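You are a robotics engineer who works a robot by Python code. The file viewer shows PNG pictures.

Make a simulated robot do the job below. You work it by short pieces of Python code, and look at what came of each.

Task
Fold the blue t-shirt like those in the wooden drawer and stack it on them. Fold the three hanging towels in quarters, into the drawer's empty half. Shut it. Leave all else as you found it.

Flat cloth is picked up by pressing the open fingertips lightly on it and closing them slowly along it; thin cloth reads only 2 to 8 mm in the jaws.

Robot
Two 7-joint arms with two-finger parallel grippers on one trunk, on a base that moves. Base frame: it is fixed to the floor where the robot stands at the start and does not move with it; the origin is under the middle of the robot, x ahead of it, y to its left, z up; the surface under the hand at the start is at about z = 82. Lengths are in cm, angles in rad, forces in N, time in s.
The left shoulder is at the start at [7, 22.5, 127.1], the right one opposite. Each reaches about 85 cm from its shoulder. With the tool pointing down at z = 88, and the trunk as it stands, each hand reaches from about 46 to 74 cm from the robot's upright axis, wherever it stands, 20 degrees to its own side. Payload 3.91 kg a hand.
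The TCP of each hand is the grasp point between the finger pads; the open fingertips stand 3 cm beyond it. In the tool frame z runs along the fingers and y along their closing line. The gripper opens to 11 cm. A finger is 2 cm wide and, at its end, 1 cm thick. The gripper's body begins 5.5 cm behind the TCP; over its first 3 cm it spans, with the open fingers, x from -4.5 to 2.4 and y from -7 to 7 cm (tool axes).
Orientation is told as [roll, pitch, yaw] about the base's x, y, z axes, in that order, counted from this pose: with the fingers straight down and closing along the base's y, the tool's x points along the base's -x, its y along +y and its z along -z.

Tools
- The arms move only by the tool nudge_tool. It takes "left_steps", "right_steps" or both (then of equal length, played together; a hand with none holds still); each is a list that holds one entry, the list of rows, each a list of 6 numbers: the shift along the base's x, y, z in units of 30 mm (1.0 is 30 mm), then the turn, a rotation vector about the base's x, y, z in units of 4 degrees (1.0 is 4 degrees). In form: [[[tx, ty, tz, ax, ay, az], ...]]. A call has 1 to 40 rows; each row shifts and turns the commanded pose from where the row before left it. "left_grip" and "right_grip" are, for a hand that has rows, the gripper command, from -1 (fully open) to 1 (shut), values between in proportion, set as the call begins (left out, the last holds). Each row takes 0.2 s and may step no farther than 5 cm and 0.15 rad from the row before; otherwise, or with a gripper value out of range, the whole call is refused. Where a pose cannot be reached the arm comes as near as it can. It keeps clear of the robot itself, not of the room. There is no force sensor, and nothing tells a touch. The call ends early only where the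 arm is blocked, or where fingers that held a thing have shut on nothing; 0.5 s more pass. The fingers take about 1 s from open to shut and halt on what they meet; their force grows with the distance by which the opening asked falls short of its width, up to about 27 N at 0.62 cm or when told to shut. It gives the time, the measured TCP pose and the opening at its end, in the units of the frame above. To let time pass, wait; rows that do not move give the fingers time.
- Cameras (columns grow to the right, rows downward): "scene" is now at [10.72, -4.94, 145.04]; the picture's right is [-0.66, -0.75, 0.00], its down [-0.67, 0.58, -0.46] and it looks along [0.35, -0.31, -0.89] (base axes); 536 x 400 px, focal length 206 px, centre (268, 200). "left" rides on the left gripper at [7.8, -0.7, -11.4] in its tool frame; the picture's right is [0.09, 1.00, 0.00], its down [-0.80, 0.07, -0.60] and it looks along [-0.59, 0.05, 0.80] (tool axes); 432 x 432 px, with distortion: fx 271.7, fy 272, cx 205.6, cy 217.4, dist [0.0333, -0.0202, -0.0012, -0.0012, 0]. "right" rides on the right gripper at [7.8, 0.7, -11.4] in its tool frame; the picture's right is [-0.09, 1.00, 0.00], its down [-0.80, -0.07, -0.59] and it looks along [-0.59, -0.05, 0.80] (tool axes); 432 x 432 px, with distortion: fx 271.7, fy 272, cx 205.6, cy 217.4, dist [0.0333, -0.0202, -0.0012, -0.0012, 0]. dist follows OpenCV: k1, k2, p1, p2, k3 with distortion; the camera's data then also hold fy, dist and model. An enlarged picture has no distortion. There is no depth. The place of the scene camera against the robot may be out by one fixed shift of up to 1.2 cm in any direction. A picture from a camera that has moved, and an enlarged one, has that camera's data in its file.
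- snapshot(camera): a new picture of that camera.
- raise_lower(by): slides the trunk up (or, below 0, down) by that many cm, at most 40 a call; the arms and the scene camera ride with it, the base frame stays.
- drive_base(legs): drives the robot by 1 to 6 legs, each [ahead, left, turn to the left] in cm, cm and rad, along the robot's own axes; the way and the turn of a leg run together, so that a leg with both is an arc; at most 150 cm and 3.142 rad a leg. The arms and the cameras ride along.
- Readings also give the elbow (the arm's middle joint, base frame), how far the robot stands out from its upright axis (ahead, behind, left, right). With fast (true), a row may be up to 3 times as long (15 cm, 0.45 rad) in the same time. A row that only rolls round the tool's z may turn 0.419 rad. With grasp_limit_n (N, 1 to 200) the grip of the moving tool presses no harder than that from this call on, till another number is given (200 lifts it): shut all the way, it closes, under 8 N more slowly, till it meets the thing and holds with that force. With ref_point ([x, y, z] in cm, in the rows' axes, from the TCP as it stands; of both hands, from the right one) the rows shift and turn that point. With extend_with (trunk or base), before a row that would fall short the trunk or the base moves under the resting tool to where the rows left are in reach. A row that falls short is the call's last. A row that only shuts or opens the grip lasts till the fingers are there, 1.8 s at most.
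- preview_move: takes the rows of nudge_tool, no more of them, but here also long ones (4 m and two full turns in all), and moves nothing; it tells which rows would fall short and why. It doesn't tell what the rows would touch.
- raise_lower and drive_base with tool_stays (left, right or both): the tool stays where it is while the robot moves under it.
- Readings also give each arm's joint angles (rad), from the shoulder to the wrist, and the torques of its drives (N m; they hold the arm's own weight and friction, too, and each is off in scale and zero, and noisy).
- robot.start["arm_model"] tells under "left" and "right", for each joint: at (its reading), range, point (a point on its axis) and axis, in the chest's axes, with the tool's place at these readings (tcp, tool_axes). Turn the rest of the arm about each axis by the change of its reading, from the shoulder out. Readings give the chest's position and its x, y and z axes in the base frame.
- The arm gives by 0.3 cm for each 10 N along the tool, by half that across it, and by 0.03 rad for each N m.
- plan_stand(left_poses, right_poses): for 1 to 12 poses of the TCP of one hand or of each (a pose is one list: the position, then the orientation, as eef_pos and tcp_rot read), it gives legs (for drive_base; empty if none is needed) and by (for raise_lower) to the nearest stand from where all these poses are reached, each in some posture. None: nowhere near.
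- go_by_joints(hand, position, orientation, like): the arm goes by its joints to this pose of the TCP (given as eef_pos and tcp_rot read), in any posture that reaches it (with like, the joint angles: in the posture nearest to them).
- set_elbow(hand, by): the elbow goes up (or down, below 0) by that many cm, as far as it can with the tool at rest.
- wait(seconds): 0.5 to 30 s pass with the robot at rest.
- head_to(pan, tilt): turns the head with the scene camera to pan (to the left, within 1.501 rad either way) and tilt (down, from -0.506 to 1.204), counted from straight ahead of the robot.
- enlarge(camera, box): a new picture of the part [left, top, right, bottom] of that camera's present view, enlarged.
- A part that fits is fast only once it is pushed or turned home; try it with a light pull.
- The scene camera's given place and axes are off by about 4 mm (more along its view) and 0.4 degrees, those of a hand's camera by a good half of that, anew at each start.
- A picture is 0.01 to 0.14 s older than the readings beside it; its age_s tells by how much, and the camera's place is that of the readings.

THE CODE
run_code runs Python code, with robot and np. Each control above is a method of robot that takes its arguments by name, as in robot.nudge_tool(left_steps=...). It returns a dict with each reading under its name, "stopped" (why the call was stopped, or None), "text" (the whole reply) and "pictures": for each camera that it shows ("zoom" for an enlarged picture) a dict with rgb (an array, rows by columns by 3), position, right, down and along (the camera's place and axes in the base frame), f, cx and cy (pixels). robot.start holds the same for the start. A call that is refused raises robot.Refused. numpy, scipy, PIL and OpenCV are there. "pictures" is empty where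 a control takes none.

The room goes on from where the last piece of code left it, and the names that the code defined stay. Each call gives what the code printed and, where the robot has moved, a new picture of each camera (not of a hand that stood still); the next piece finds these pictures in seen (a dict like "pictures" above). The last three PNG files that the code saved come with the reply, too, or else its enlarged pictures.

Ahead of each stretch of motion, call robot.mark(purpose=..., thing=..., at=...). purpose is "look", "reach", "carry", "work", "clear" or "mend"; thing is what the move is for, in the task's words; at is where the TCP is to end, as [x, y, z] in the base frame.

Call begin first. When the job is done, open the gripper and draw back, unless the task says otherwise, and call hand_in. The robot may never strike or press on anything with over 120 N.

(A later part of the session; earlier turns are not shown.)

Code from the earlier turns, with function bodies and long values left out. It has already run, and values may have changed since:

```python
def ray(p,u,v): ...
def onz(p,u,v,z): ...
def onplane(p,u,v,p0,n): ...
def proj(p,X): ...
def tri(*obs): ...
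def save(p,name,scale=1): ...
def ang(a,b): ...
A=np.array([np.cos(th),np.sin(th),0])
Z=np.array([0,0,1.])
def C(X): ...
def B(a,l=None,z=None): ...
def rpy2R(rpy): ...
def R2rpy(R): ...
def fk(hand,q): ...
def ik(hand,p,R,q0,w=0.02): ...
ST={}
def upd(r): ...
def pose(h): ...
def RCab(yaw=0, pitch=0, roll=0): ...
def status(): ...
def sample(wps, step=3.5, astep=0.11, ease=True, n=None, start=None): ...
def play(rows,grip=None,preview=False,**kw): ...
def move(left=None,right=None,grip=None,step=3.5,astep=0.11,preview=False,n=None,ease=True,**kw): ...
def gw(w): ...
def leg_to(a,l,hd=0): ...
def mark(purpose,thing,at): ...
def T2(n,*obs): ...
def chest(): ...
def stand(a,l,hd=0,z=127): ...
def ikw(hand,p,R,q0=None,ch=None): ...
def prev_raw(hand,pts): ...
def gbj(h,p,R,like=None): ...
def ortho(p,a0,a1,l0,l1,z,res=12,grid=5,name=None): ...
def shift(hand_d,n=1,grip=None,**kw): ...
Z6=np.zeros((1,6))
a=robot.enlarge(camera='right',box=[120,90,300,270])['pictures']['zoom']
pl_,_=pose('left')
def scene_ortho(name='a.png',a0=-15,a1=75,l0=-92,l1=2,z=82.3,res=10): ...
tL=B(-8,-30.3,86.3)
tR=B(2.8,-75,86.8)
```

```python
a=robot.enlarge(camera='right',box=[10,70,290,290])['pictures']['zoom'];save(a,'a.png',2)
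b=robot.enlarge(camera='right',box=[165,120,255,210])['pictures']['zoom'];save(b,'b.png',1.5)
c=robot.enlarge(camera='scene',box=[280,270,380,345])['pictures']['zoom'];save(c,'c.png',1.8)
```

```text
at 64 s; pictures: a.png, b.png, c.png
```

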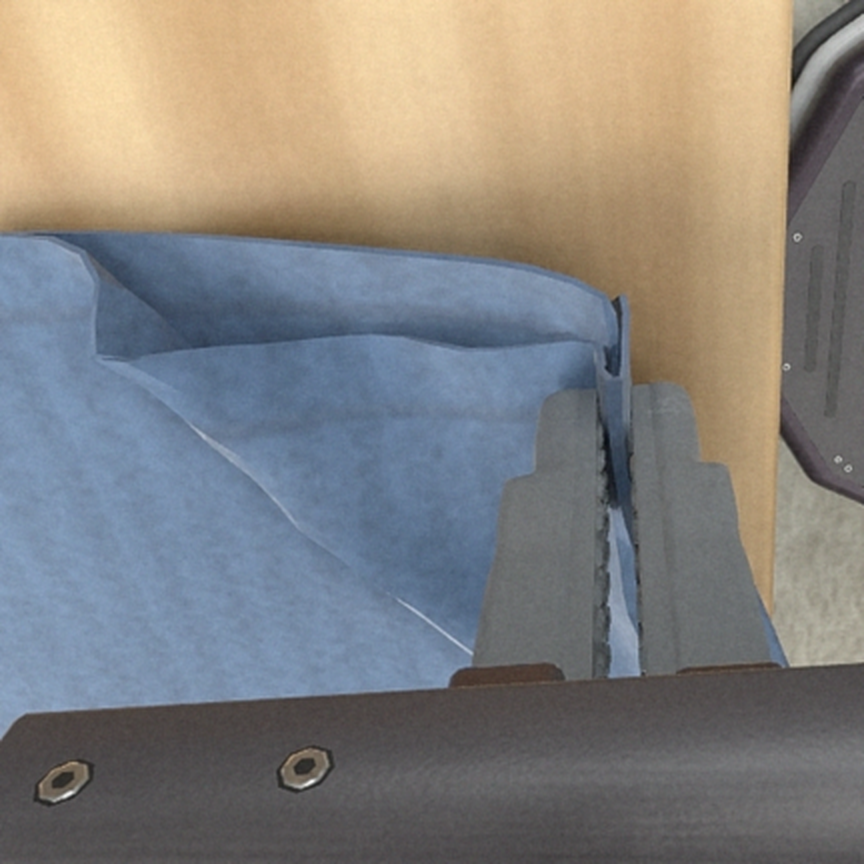

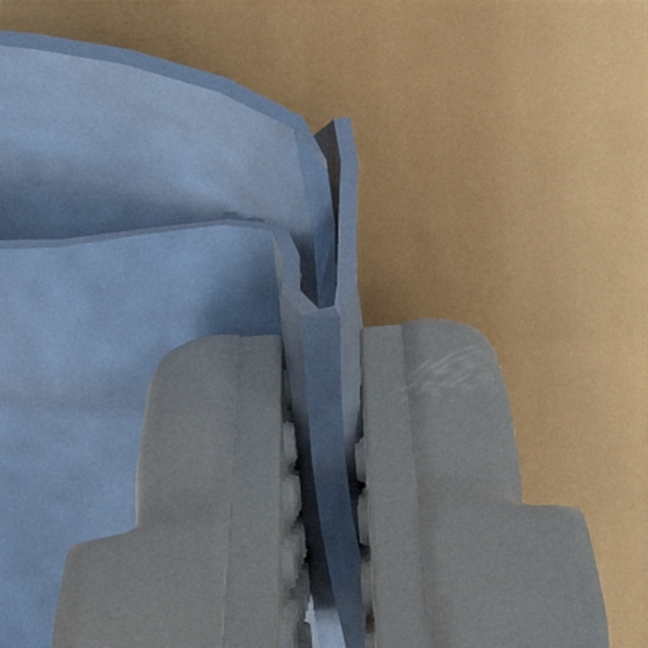

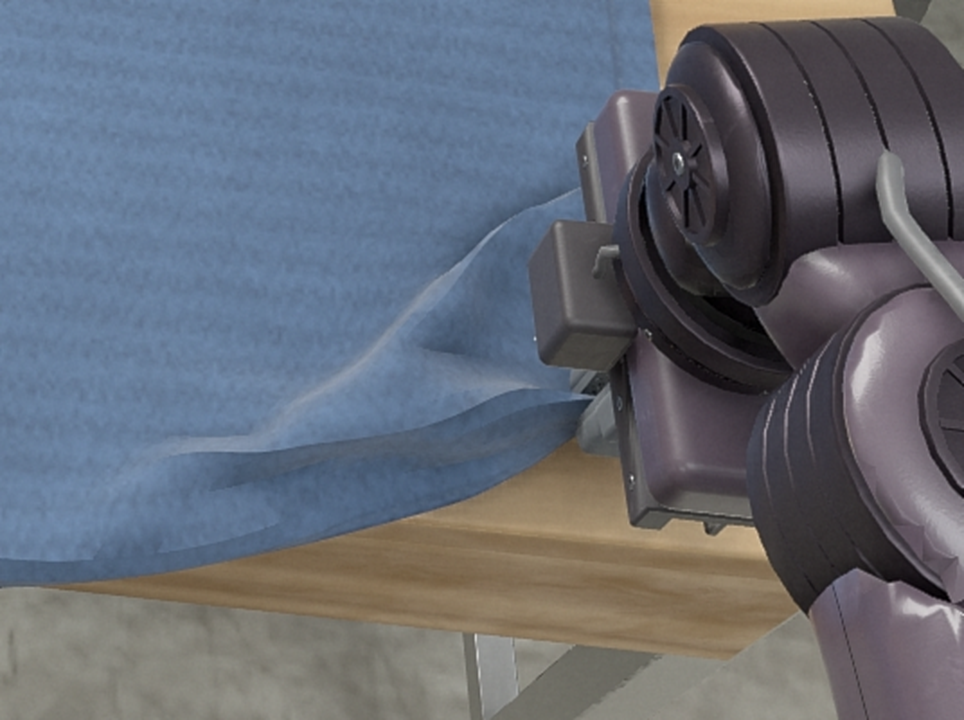

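```python
tR=B(-3,-75.5,91)
mark('mend','blue t-shirt, let the pleated hem corner spring flat',tR)
play({'right':Z6},grip={'right':gw(1.6)})
move(right=[(B(1.2,-75,89),None),(tR,RCab(0,20,-90))],grip={'right':gw(5)},step=2)
status()
c=robot.enlarge(camera='scene',box=[270,270,390,360])['pictures']['zoom'];save(c,'c.png',1.8)
```

```text
left C [ -7.97 -30.29  86.36] z-ax [-0.    0.01 -1.  ] y-ax [-1. -0.  0.] w 0.37 q [-0.66  0.   -0.07  2.11  0.38 -1.44  1.25] elb [-43.01 -30.8  112.01]
right C [ -2.96 -75.54  91.06] z-ax [ 0.34 -0.   -0.94] y-ax [-0.94  0.   -0.34] w 5.07 q [-0.74  0.09 -0.03  2.25 -0.03 -1.15 -1.45] elb [-45.15 -78.37 113.5 ]
base [-33.13 -52.82] hd -0.3 chest z 136.83 t 66.5 stopped None
at 67 s; pictures: scene, right, c.png
```

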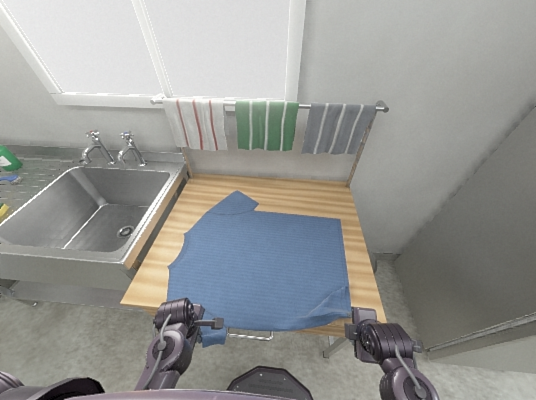

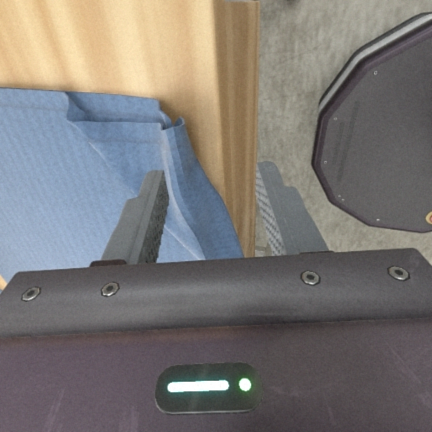

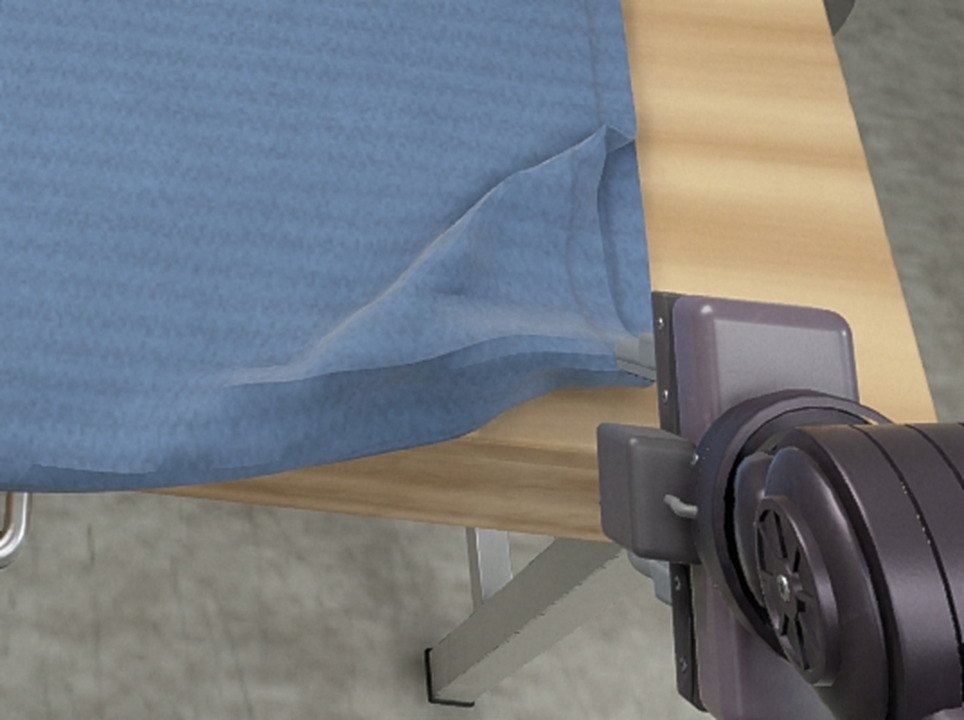

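```python
status()
zr5=robot.enlarge(camera='right',box=[50,60,250,260])['pictures']['zoom'];save(zr5,'a.png',2)
zr6=robot.enlarge(camera='right',box=[130,85,220,175])['pictures']['zoom'];save(zr6,'b.png',2)
```

```text
left C [ -7.97 -30.29  86.36] z-ax [-0.    0.01 -1.  ] y-ax [-1. -0.  0.] w 0.37 q [-0.66  0.   -0.07  2.11  0.38 -1.44  1.25] elb [-43.01 -30.8  112.01]
right C [ -2.96 -75.54  91.06] z-ax [ 0.34 -0.   -0.94] y-ax [-0.94  0.   -0.34] w 5.07 q [-0.74  0.09 -0.03  2.25 -0.03 -1.15 -1.45] elb [-45.15 -78.37 113.5 ]
base [-33.13 -52.82] hd -0.3 chest z 136.83 t 66.5 stopped None
at 67 s; pictures: a.png, b.png
```

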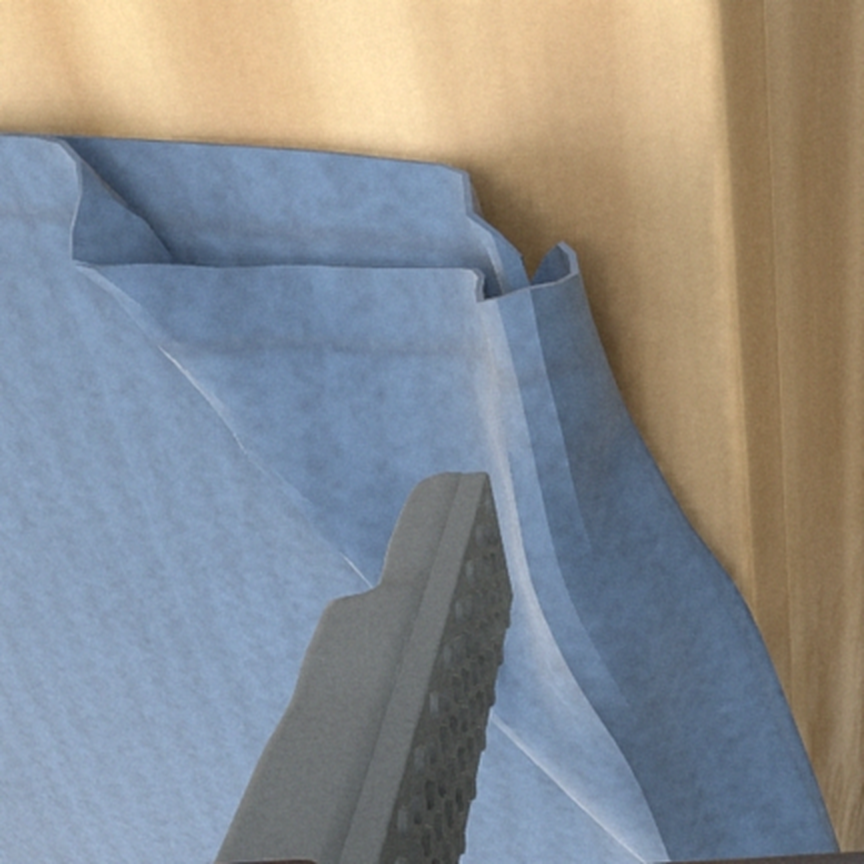

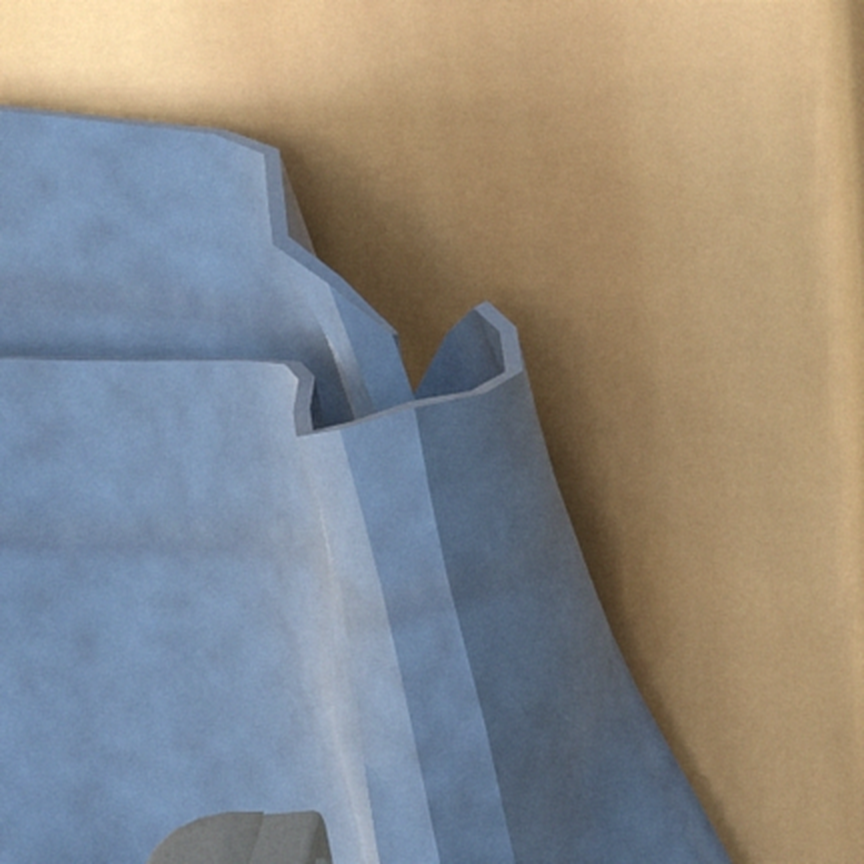

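```python
zc=robot.enlarge(camera='scene',box=[300,280,360,340])['pictures']['zoom'];save(zc,'a.png',2)
for n,(u,v),zs in (('seam',(486,303),(82,82.5,83)),('wall',(523,370),(82.5,83.5,84)),('ridge',(298,434),(84,85)),('foot',(300,365),(82.5,83.5)),('bot foot',(277,150),(82,82.5)),('bot ridge',(398,333),(83,84))):
    print(n,[C(onz(zr6,u/2,v/2,z)) for z in zs])
for (u,v) in ((640,450),(735,580),(790,720),(835,850)): print([C(onz(zr5,u/2,v/2,z)) for z in (82.3,83.3)])
print(C(zr6['position']))
```

```text
seam [array([  2.36, -77.2 ,  82.  ]), array([  2.11, -77.36,  82.5 ]), array([  1.86, -77.51,  83.  ])]
wall [array([  1.87, -76.84,  82.5 ]), array([  1.38, -77.17,  83.5 ]), array([  1.14, -77.34,  84.  ])]
ridge [array([  3.13, -76.8 ,  84.  ]), array([  2.53, -77.17,  85.  ])]
foot [array([  3.89, -76.83,  82.5 ]), array([  3.29, -77.16,  83.5 ])]
bot foot [array([  4.03, -78.38,  82.  ]), array([  3.74, -78.51,  82.5 ])]
bot ridge [array([  2.66, -77.27,  83.  ]), array([  2.12, -77.59,  84.  ])]
[array([  1.17, -73.37,  82.3 ]), array([  0.72, -73.88,  83.3 ])]
[array([ -0.6 , -70.64,  82.3 ]), array([ -0.95, -71.3 ,  83.3 ])]
[array([ -1.65, -67.22,  82.3 ]), array([ -1.95, -68.05,  83.3 ])]
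[array([ -2.62, -63.55,  82.3 ]), array([ -2.87, -64.57,  83.3 ])]
[ -7.4  -83.29 101.58]
at 67 s; pictures: a.png
```

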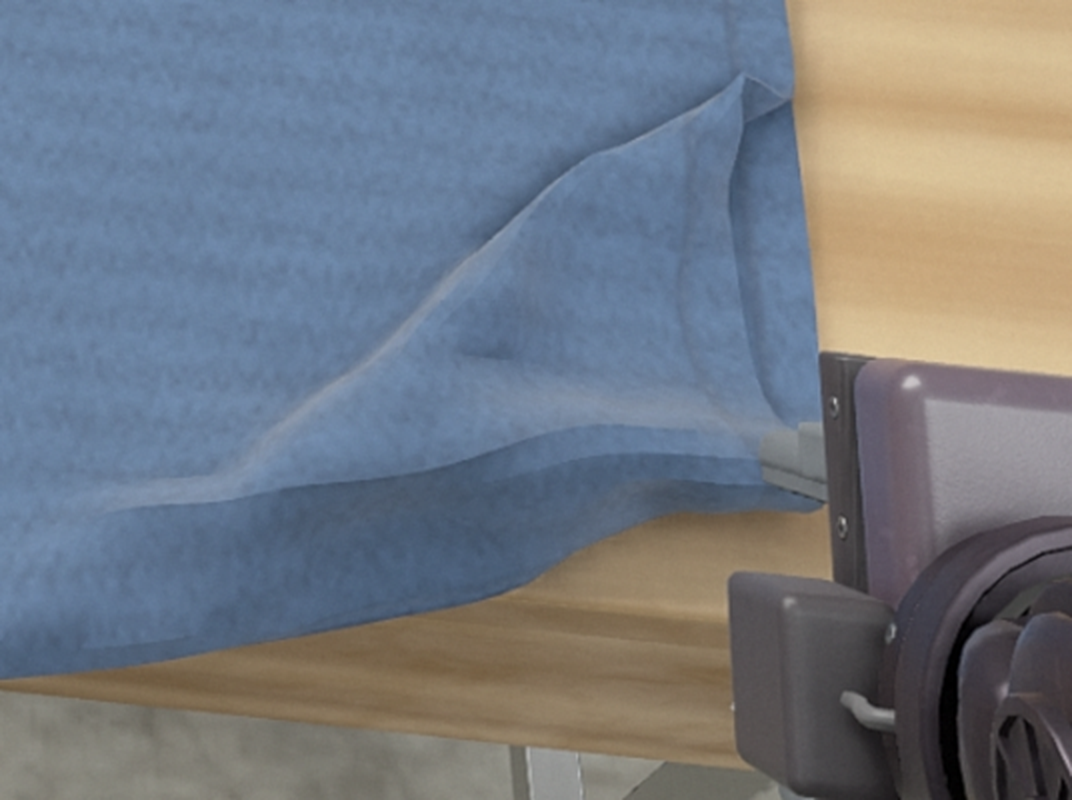

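```python
Rg=RCab(0,10,-90)
tip=B(-0.3,-71,81.95);g=tip-3*Rg[:,2]
mark('mend','blue t-shirt, side seam near the hem',g)
move(right=[(g+2.5*Z-0.3*A,Rg),(g,Rg)],grip={'right':gw(3.6)},step=1.6)
status()
a=robot.enlarge(camera='right',box=[110,80,310,280])['pictures']['zoom'];save(a,'a.png',1.7)
```

```text
left C [ -7.99 -30.27  86.37] z-ax [-0.    0.01 -1.  ] y-ax [-1. -0.  0.] w 0.37 q [-0.66  0.   -0.07  2.11  0.38 -1.44  1.25] elb [-43.01 -30.8  112.01]
right C [ -0.83 -70.94  84.97] z-ax [ 0.18  0.   -0.98] y-ax [-0.98  0.   -0.18] w 3.64 q [-0.49  0.15 -0.23  1.97  0.08 -1.29 -1.38] elb [-38.65 -79.84 109.7 ]
base [-33.13 -52.82] hd -0.3 chest z 136.83 t 68.3 stopped None
at 68 s; pictures: scene, right, a.png
```

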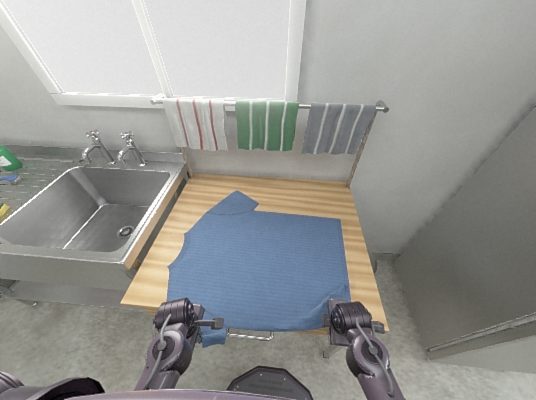

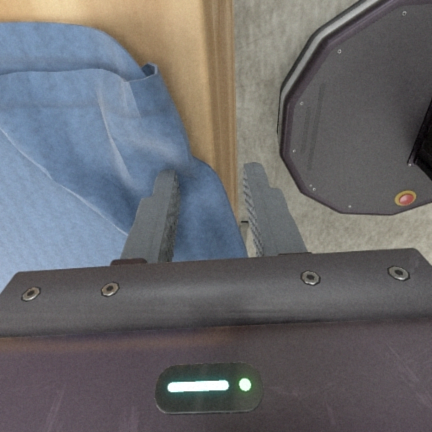

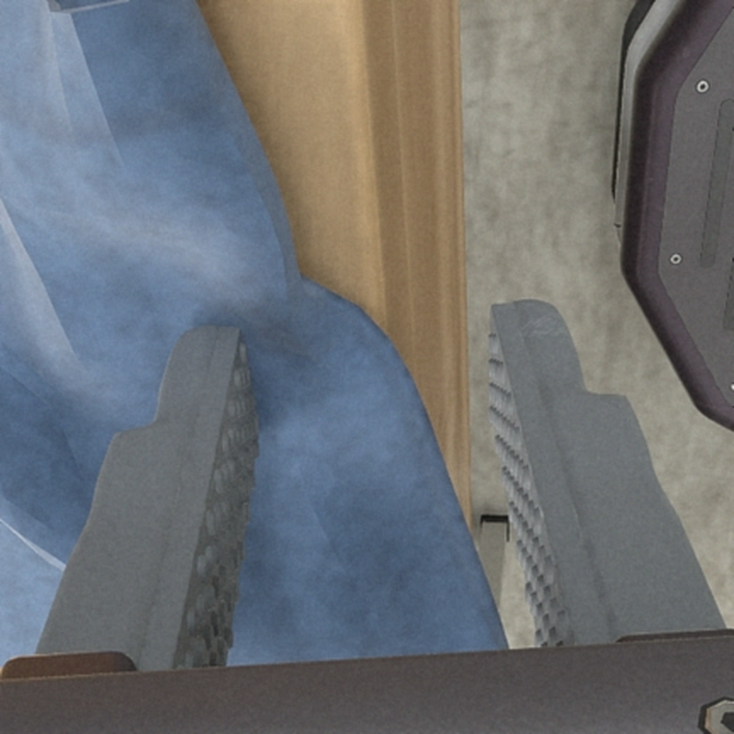

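```python
play({'right':Z6},grip={'right':1},grasp_limit_n=7.5)
status()
a=robot.enlarge(camera='right',box=[110,80,310,280])['pictures']['zoom'];save(a,'a.png',1.7)
if ST['right_width']>0.12:
    tR=B(-5.8,-72,85.6)
    mark('mend','blue t-shirt, pull the pleat out',tR)
    move(right=[(B(-2.5,-71.3,85.9),RCab(0,20,-90)),(tR,RCab(0,35,-90))],grip={'right':1},grasp_limit_n=200,step=1.5,astep=0.09)
    status()
    zz=scene_ortho('b.png')
```

```text
left C [ -7.98 -30.25  86.35] z-ax [-0.  0. -1.] y-ax [-1. -0.  0.] w 0.37 q [-0.66  0.   -0.07  2.11  0.38 -1.44  1.25] elb [-43.01 -30.8  112.01]
right C [ -0.76 -70.92  85.2 ] z-ax [ 0.18  0.   -0.98] y-ax [-0.98 -0.   -0.18] w 0.61 q [-0.49  0.16 -0.23  1.98  0.08 -1.29 -1.37] elb [-38.69 -79.93 109.7 ]
base [-33.13 -52.82] hd -0.3 chest z 136.83 t 71.4 stopped None
left C [ -8.07 -30.32  86.37] z-ax [ 0.01  0.01 -1.  ] y-ax [-1.  0. -0.] w 0.37 q [-0.67 -0.01 -0.07  2.11  0.38 -1.43  1.25] elb [-43.19 -30.93 112.1 ]
right C [ -6.02 -72.08  85.35] z-ax [ 0.57  0.   -0.82] y-ax [-0.82  0.   -0.57] w 0.24 q [-0.82  0.39 -0.38  2.07  0.39 -0.6  -1.37] elb [-45.75 -86.3  116.4 ]
base [-33.13 -52.82] hd -0.3 chest z 136.8 t 73.1 stopped None
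at 73 s; pictures: scene, right, a.png, b.png
```

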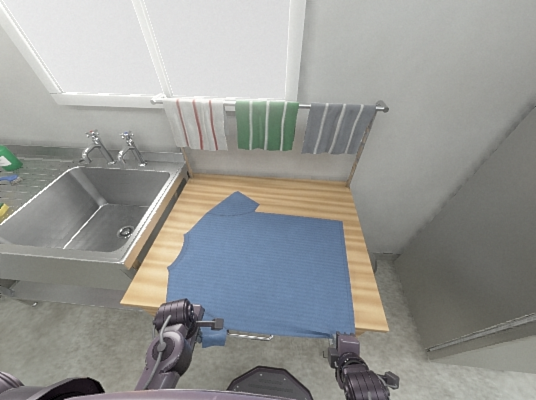

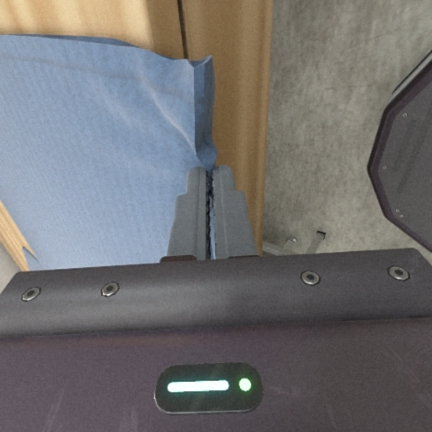

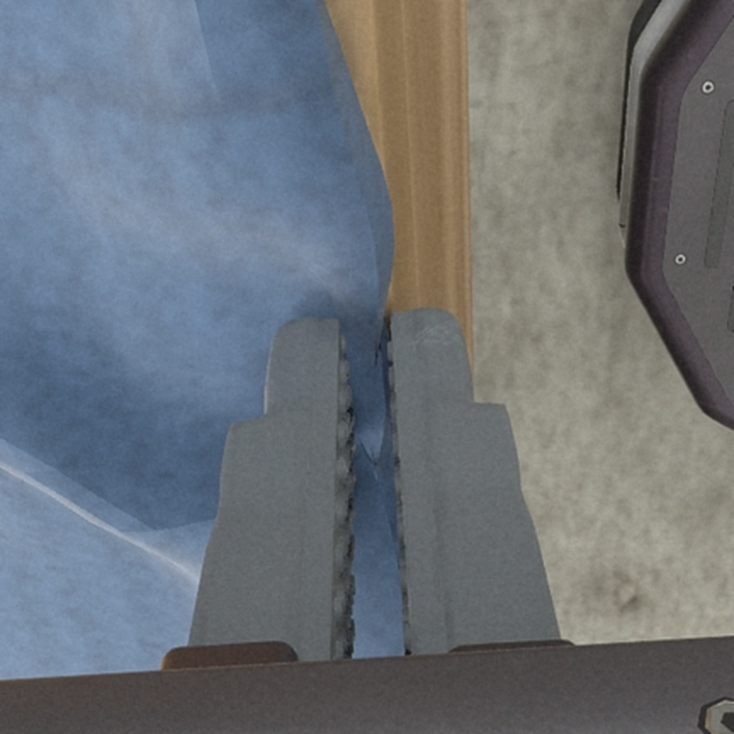

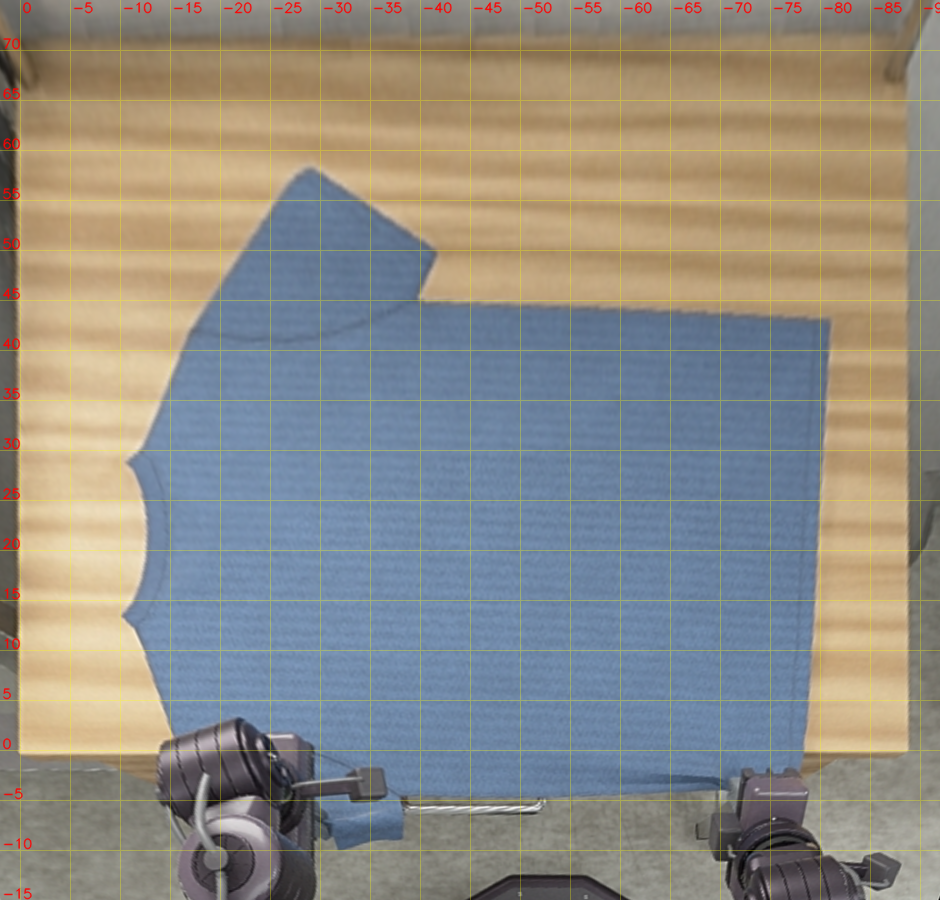

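```python
def tipof(h):
    p,R=pose(h);return C(p+3*R[:,2])
def tcp(tipC,R): return B(tipC)-3*R[:,2]
def arc(t0,t1,h,Rfun,n=8,pw=1.0):
    t0=np.array(t0,float);t1=np.array(t1,float);out=[]
    for k in range(1,n+1):
        s=k/n;f=(1-np.cos(np.pi*s))/2
        t=t0+(t1-t0)*f;t[2]+=h*np.sin(np.pi*s)**pw
        R=Rfun(s);out.append((tcp(t,R),R))
    return out
wl=arc(tipof('left'),(21.0,-31.7,83.6),11.5,lambda s:RCab(0,-10*s,-90))
wr=arc(tipof('right'),(13.4,-72.7,83.5),7.0,lambda s:RCab(0,35-55*s,-90))
rows=sample({'left':wl,'right':wr},step=2.2)
print(len(rows['left']))
t=play(rows,preview=True)['text']
if 'every row' in t:
    mark('work','blue t-shirt, fold the near side in',wl[-1][0])
    play(rows)
    status()
    zz=scene_ortho('b.png')
```

```text
22
every row is in reach
left C [ 21.61 -31.66  86.57] z-ax [-0.17 -0.01 -0.98] y-ax [-0.98 -0.    0.17] w 0.37 q [ 0.46 -0.02 -0.04  1.02  0.23 -1.65  1.4 ] elb [-11.02 -31.43 110.7 ]
right C [ 14.58 -72.67  86.26] z-ax [-0.34 -0.   -0.94] y-ax [-0.94  0.    0.34] w 0.24 q [ 0.32 -0.03 -0.05  1.18  0.01 -1.84 -1.52] elb [-15.06 -74.65 108.9 ]
base [-33.13 -52.82] hd -0.3 chest z 136.71 t 79.0 stopped None
at 79 s; pictures: scene, right, left, b.png
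```

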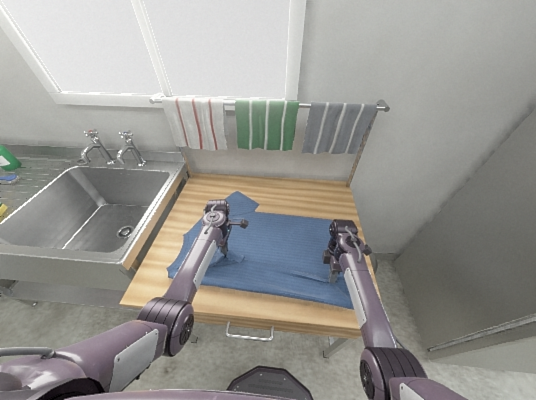

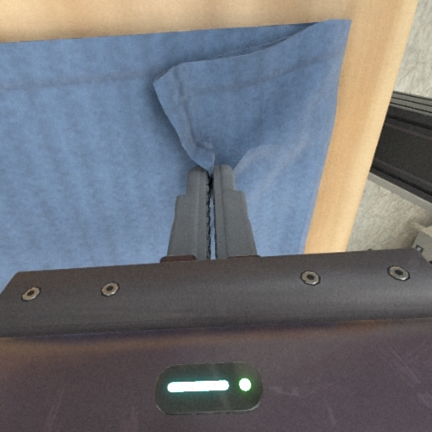

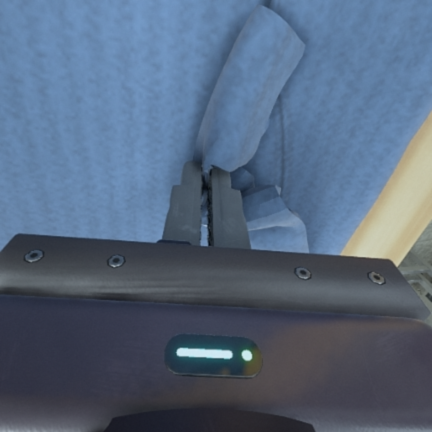

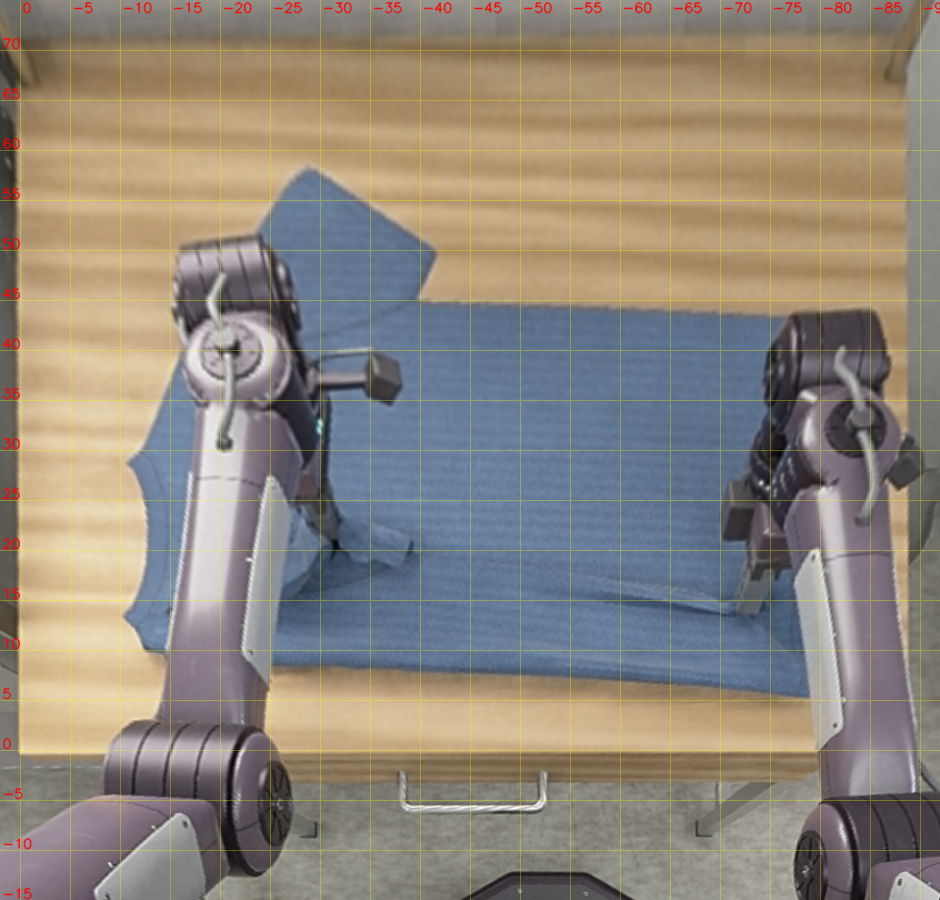

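```python
tl=tipof('left');tr=tipof('right');Rl=pose('left')[1];Rr=pose('right')[1]
wl=[(tcp(tl+[-1.8,0,1.2],Rl),Rl),(tcp(tl+[-3.4,0,-0.1],Rl),Rl)]
wr=[(tcp(tr+[-1.2,0,1.0],Rr),Rr),(tcp(tr+[-2.2,0,-0.1],Rr),Rr)]
mark('work','blue t-shirt, set the near fold line',wl[-1][0])
move(left=wl,right=wr,step=1.2)
status()
zz=scene_ortho('b.png',a0=-5,a1=62,res=11)
```

```text
left C [ 18.22 -31.67  86.45] z-ax [-0.17 -0.01 -0.98] y-ax [-0.98 -0.    0.17] w 0.37 q [ 0.33 -0.01 -0.06  1.2   0.25 -1.7   1.39] elb [-14.56 -31.17 109.  ]
right C [ 12.35 -72.66  86.14] z-ax [-0.34 -0.   -0.94] y-ax [-0.94  0.    0.34] w 0.24 q [ 0.24 -0.03 -0.06  1.28  0.   -1.86 -1.51] elb [-17.34 -74.78 108.1 ]
base [-33.13 -52.82] hd -0.3 chest z 136.71 t 80.4 stopped None
at 80 s; pictures: scene, right, left, b.png
```

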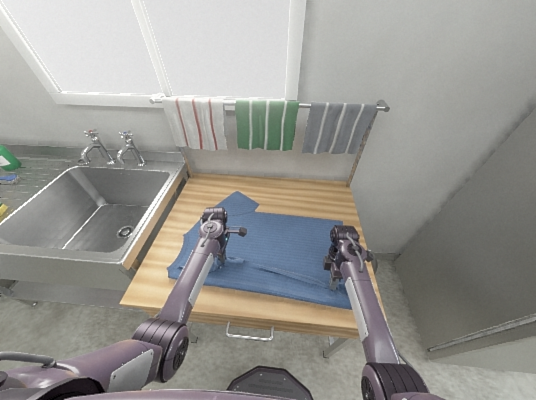

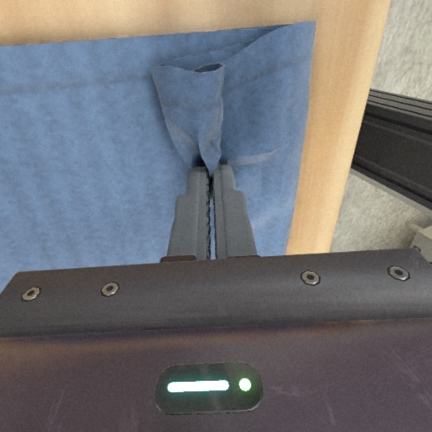

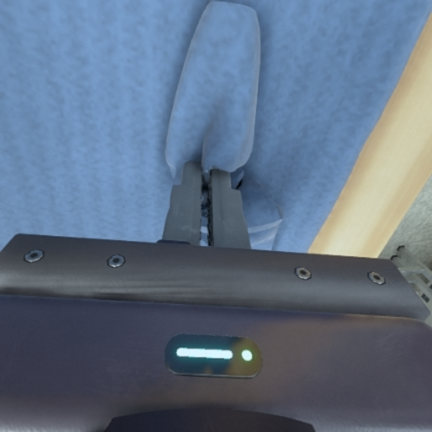

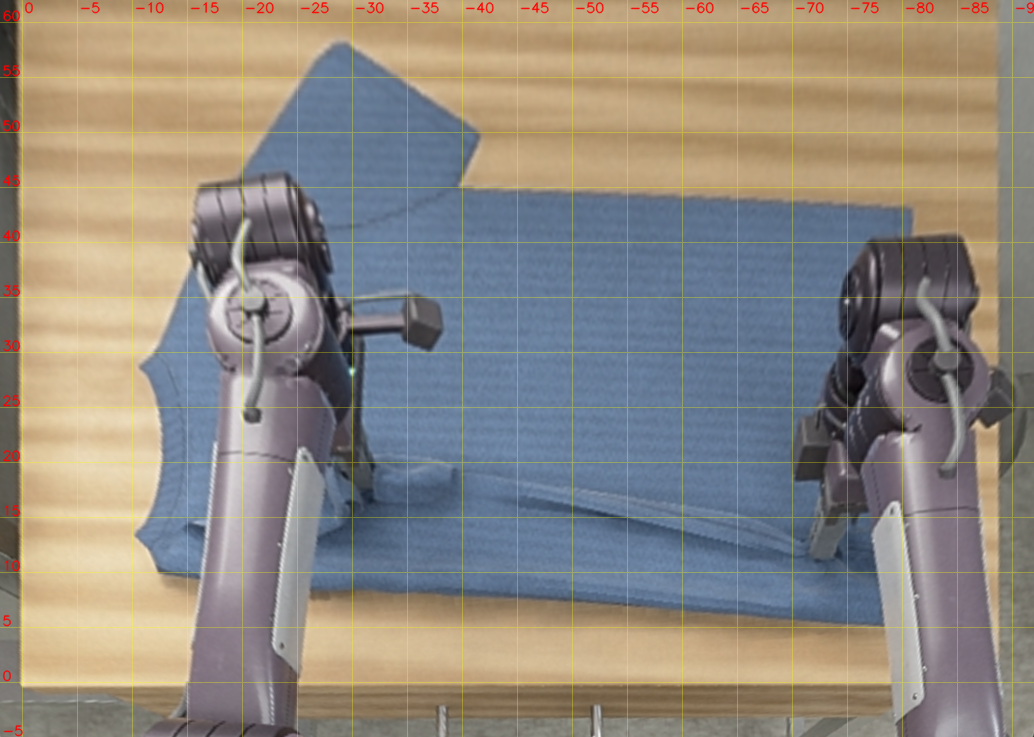

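```python
wl=[(tcp(tl+[-0.2,0,-0.2],Rl),Rl)];wr=[(tcp(tr+[0,0,-0.2],Rr),Rr)]
mark('work','blue t-shirt, draw the near flap smooth',wl[-1][0])
move(left=wl,right=wr,step=1.2)
tL=B(27,-31.5,94);tR=B(22,-74,94)
mark('clear','blue t-shirt',tL)
play({'left':Z6,'right':Z6},grip={'left':gw(1.8),'right':gw(1.8)})
pl_,_=pose('left');pr_,_=pose('right')
move(left=[(pl_+1.5*A+3*Z,None),(tL,RCab(90))],right=[(pr_+1.5*A+3*Z,None),(tR,RCab(90))],grip={'left':gw(4),'right':gw(4)},step=2.5)
status()
zz=scene_ortho('b.png',a0=-5,a1=62,res=11)
```

```text
left C [ 27.03 -31.5   93.93] z-ax [-0.  0. -1.] y-ax [-1.  0.  0.] w 3.98 q [ 0.53 -0.01 -0.06  1.13  0.25 -1.66  1.38] elb [ -9.23 -31.18 111.9 ]
right C [ 21.94 -74.    93.94] z-ax [-0. -0. -1.] y-ax [-1. -0.  0.] w 4.05 q [ 0.35 -0.02 -0.03  1.39 -0.04 -1.74 -1.51] elb [-14.25 -75.27 109.2 ]
base [-33.13 -52.82] hd -0.3 chest z 136.7 t 84.8 stopped None
at 85 s; pictures: scene, right, left, b.png
```

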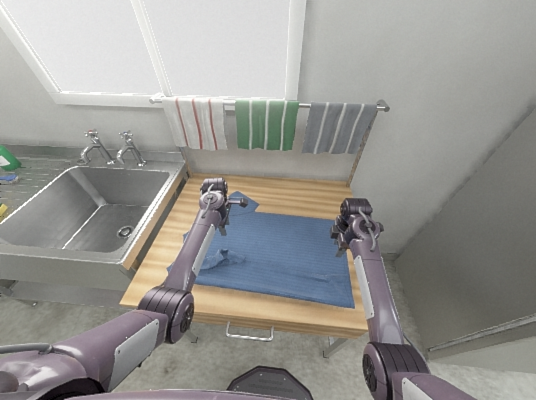

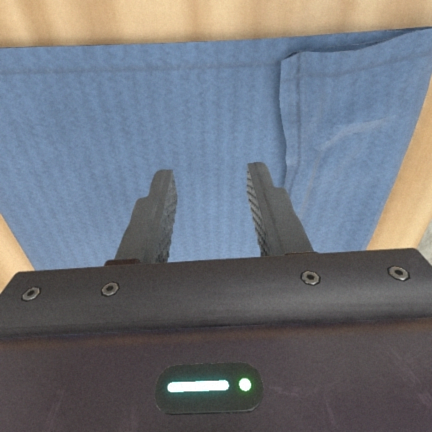

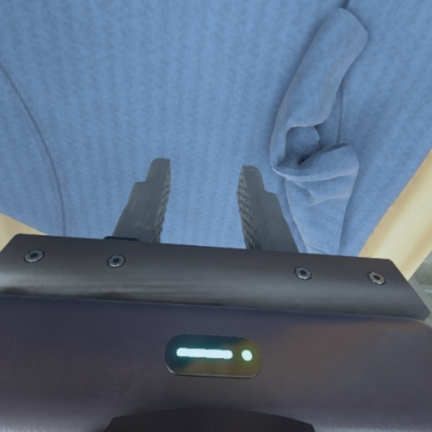

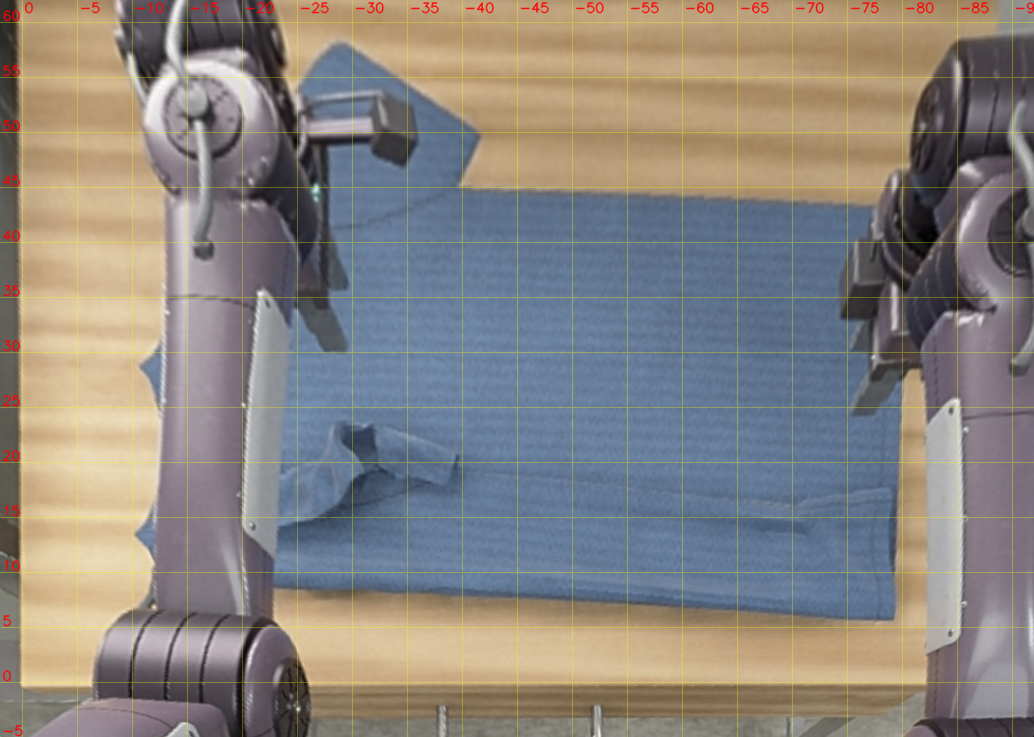

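```python
mark('reach','blue t-shirt, far sleeve and side seam',B(54.9,-33,85.2))
r=upd(robot.drive_base(legs=[leg_to(-10.5,-52,0)]))
print(r['text'][-50:])
upd(robot.raise_lower(by=-5.5))
status()
ortho(seen['left'] if False else robot.snapshot(camera='left')['pictures']['left'],40,62,-46,-22,82.3,res=30,grid=2,name='a.png')
ortho(robot.snapshot(camera='right')['pictures']['right'],32,54,-86,-62,82.3,res=30,grid=2,name='b.png');
```

```text
021, -0.0042, 1.0]]
head pan, tilt: [0.099, 0.798]
left C [ 49.42 -30.31  88.47] z-ax [-0.  0. -1.] y-ax [-1. -0.  0.] w 3.98 q [ 0.53 -0.01 -0.06  1.13  0.22 -1.66  1.41] elb [ 13.11 -30.17 106.4 ]
right C [ 44.58 -72.86  88.55] z-ax [-0. -0. -1.] y-ax [-1.   -0.01  0.  ] w 4.05 q [ 0.35 -0.02 -0.03  1.39 -0.02 -1.74 -1.52] elb [  8.41 -74.3  103.7 ]
base [-10.6  -52.49] hd 0.3 chest z 131.22 t 88.8 stopped None
at 89 s; pictures: scene, right, left, a.png, b.png
```

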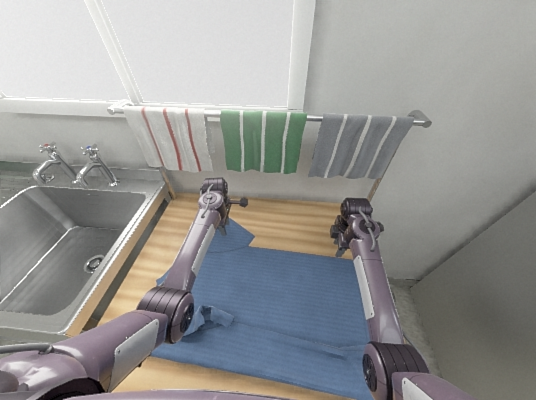

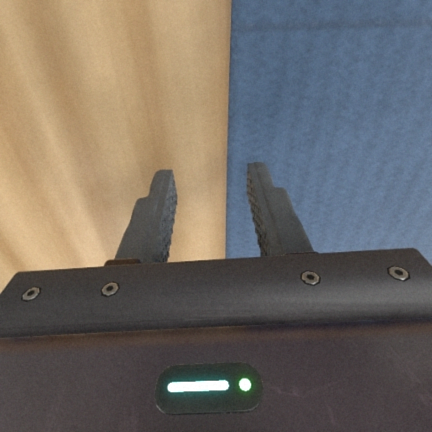

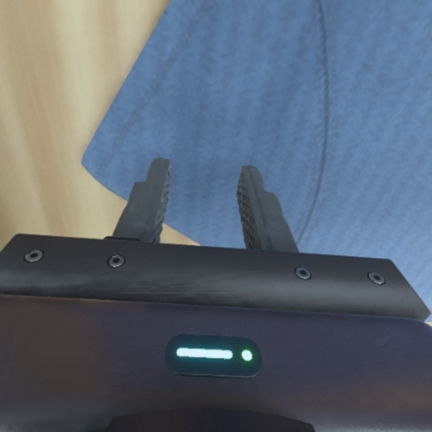

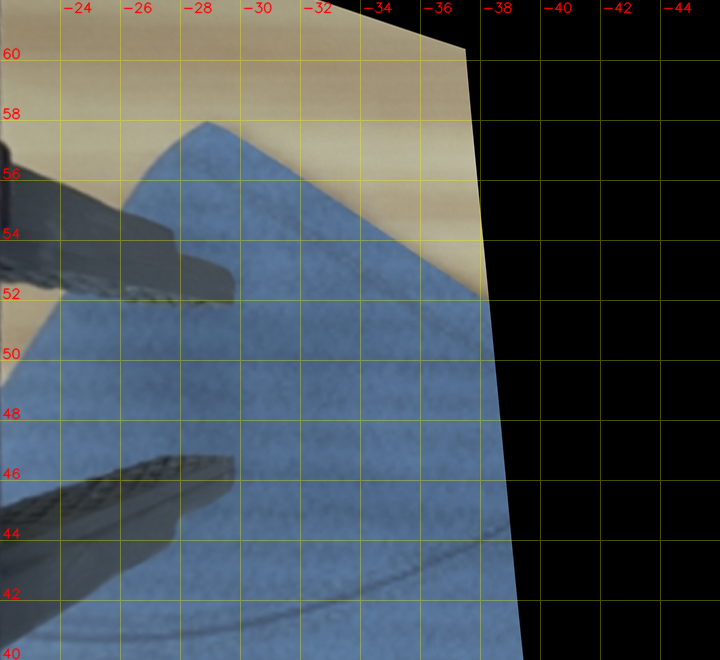

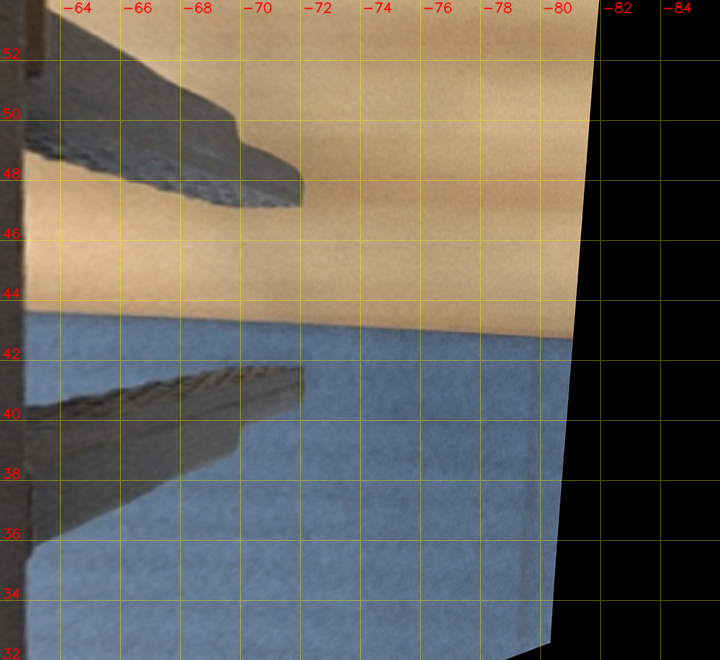

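```python
Rg=RCab(0,-4,-90)
gL=tcp((54.4,-33,81.85),Rg);gR=tcp((42.2,-75.5,81.85),Rg)
wl=[(gL+2.0*Z-0.5*A,Rg),(gL,Rg)];wr=[(gR+2*Z,Rg),(gR,Rg)]
rows=sample({'left':wl,'right':wr},step=1.5)
t=play(rows,preview=True)['text']
if 'every row' in t:
    play(rows,grip={'left':gw(3.6),'right':gw(3.6)})
    status()
    play({'left':Z6,'right':Z6},grip={'left':1,'right':1},grasp_limit_n=7.5)
    status()
    a=robot.enlarge(camera='left',box=[120,90,300,270])['pictures']['zoom'];save(a,'a.png',1.5)
    a=robot.enlarge(camera='right',box=[120,90,300,270])['pictures']['zoom'];save(a,'b.png',1.5)
```

```text
every row is in reach
left C [ 54.83 -33.06  85.3 ] z-ax [-0.06 -0.   -1.  ] y-ax [-1.   -0.    0.06] w 3.54 q [ 0.93 -0.07 -0.01  0.4   0.16 -1.39  1.48] elb [ 21.36 -31.93 114.9 ]
right C [ 42.41 -75.54  85.17] z-ax [-0.06  0.   -1.  ] y-ax [-1.    0.    0.06] w 3.6 q [ 0.31  0.    0.03  1.35 -0.04 -1.71 -1.55] elb [  7.3  -74.99 103.3 ]
base [-10.62 -52.5 ] hd 0.3 chest z 131.26 t 90.4 stopped None
left C [ 54.91 -33.1   85.22] z-ax [-0.07  0.   -1.  ] y-ax [-1.    0.    0.07] w 0.2 q [ 0.95 -0.07 -0.01  0.36  0.15 -1.38  1.48] elb [ 21.73 -31.87 115.4 ]
right C [ 42.4  -75.53  85.18] z-ax [-0.07 -0.   -1.  ] y-ax [-1.   -0.    0.07] w 0.51 q [ 0.32  0.    0.02  1.34 -0.04 -1.72 -1.55] elb [  7.48 -75.07 103.3 ]
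base [-10.62 -52.5 ] hd 0.3 chest z 131.23 t 93.1 stopped None
at 93 s; pictures: scene, right, left, a.png, b.png
```

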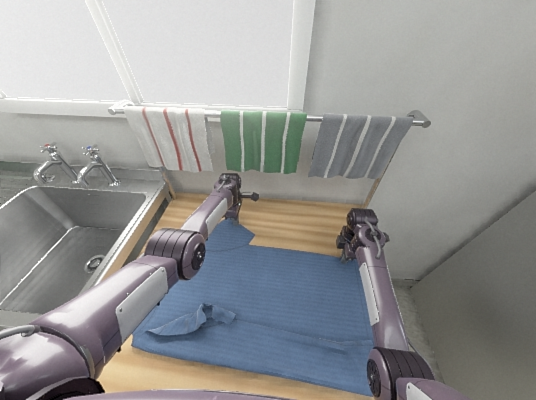

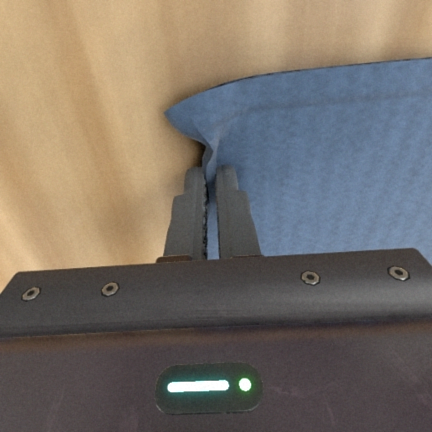

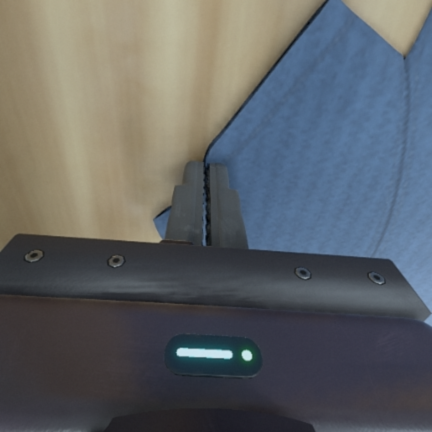

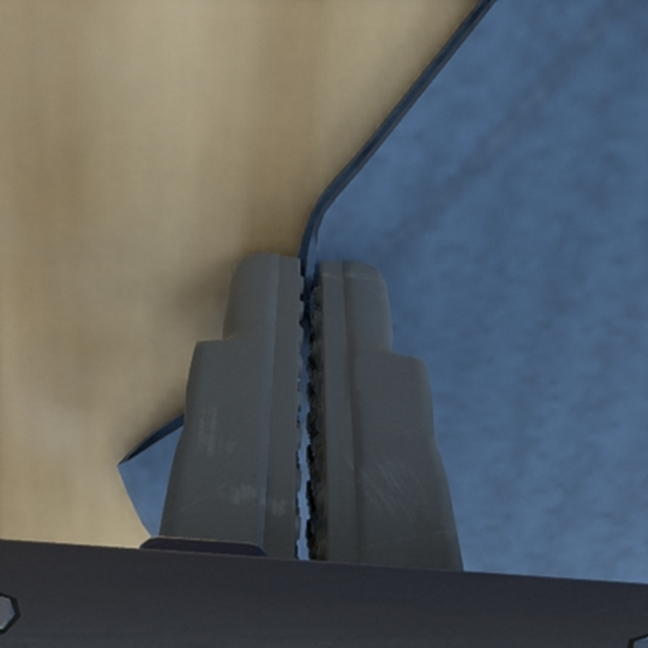

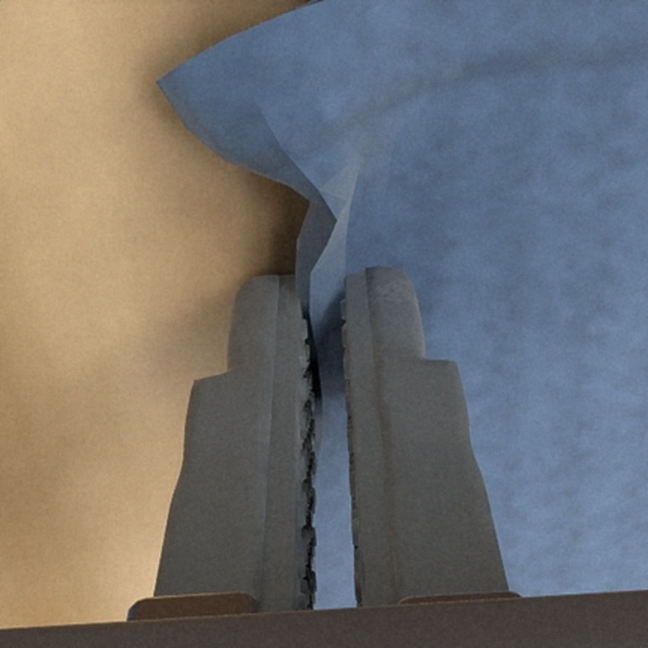

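```python
tl0=tipof('left');tr0=tipof('right');print(tl0,tr0)
play({'left':Z6,'right':Z6},grip={'left':1,'right':1},grasp_limit_n=200)
wl=[(tcp(tl0+[-1.2,0,3.0],RCab(0,8,-90)),RCab(0,8,-90))];wr=[(tcp(tr0+[-0.5,0,2.0],RCab(0,8,-90)),RCab(0,8,-90))]
mark('work','blue t-shirt, fold the far side in',B(19,-31.5,86.5))
move(left=wl,right=wr,step=1.3,astep=0.08)
status()
zz=scene_ortho('b.png',a0=2,a1=62,res=11)
```

```text
[ 54.7  -33.1   82.23] [ 42.18 -75.54  82.19]
left C [ 52.73 -33.    87.76] z-ax [ 0.13  0.   -0.99] y-ax [-0.99 -0.01 -0.13] w 0.17 q [ 0.56 -0.06 -0.07  1.06  0.27 -1.48  1.4 ] elb [ 13.9  -31.77 107.  ]
right C [ 41.27 -75.51  86.77] z-ax [ 0.14  0.   -0.99] y-ax [-0.99 -0.   -0.14] w 0.48 q [ 0.14 -0.01  0.03  1.6  -0.06 -1.59 -1.55] elb [  2.38 -74.84 101.8 ]
base [-10.61 -52.49] hd 0.3 chest z 131.22 t 96.1 stopped None
at 96 s; pictures: scene, right, left, b.png
```

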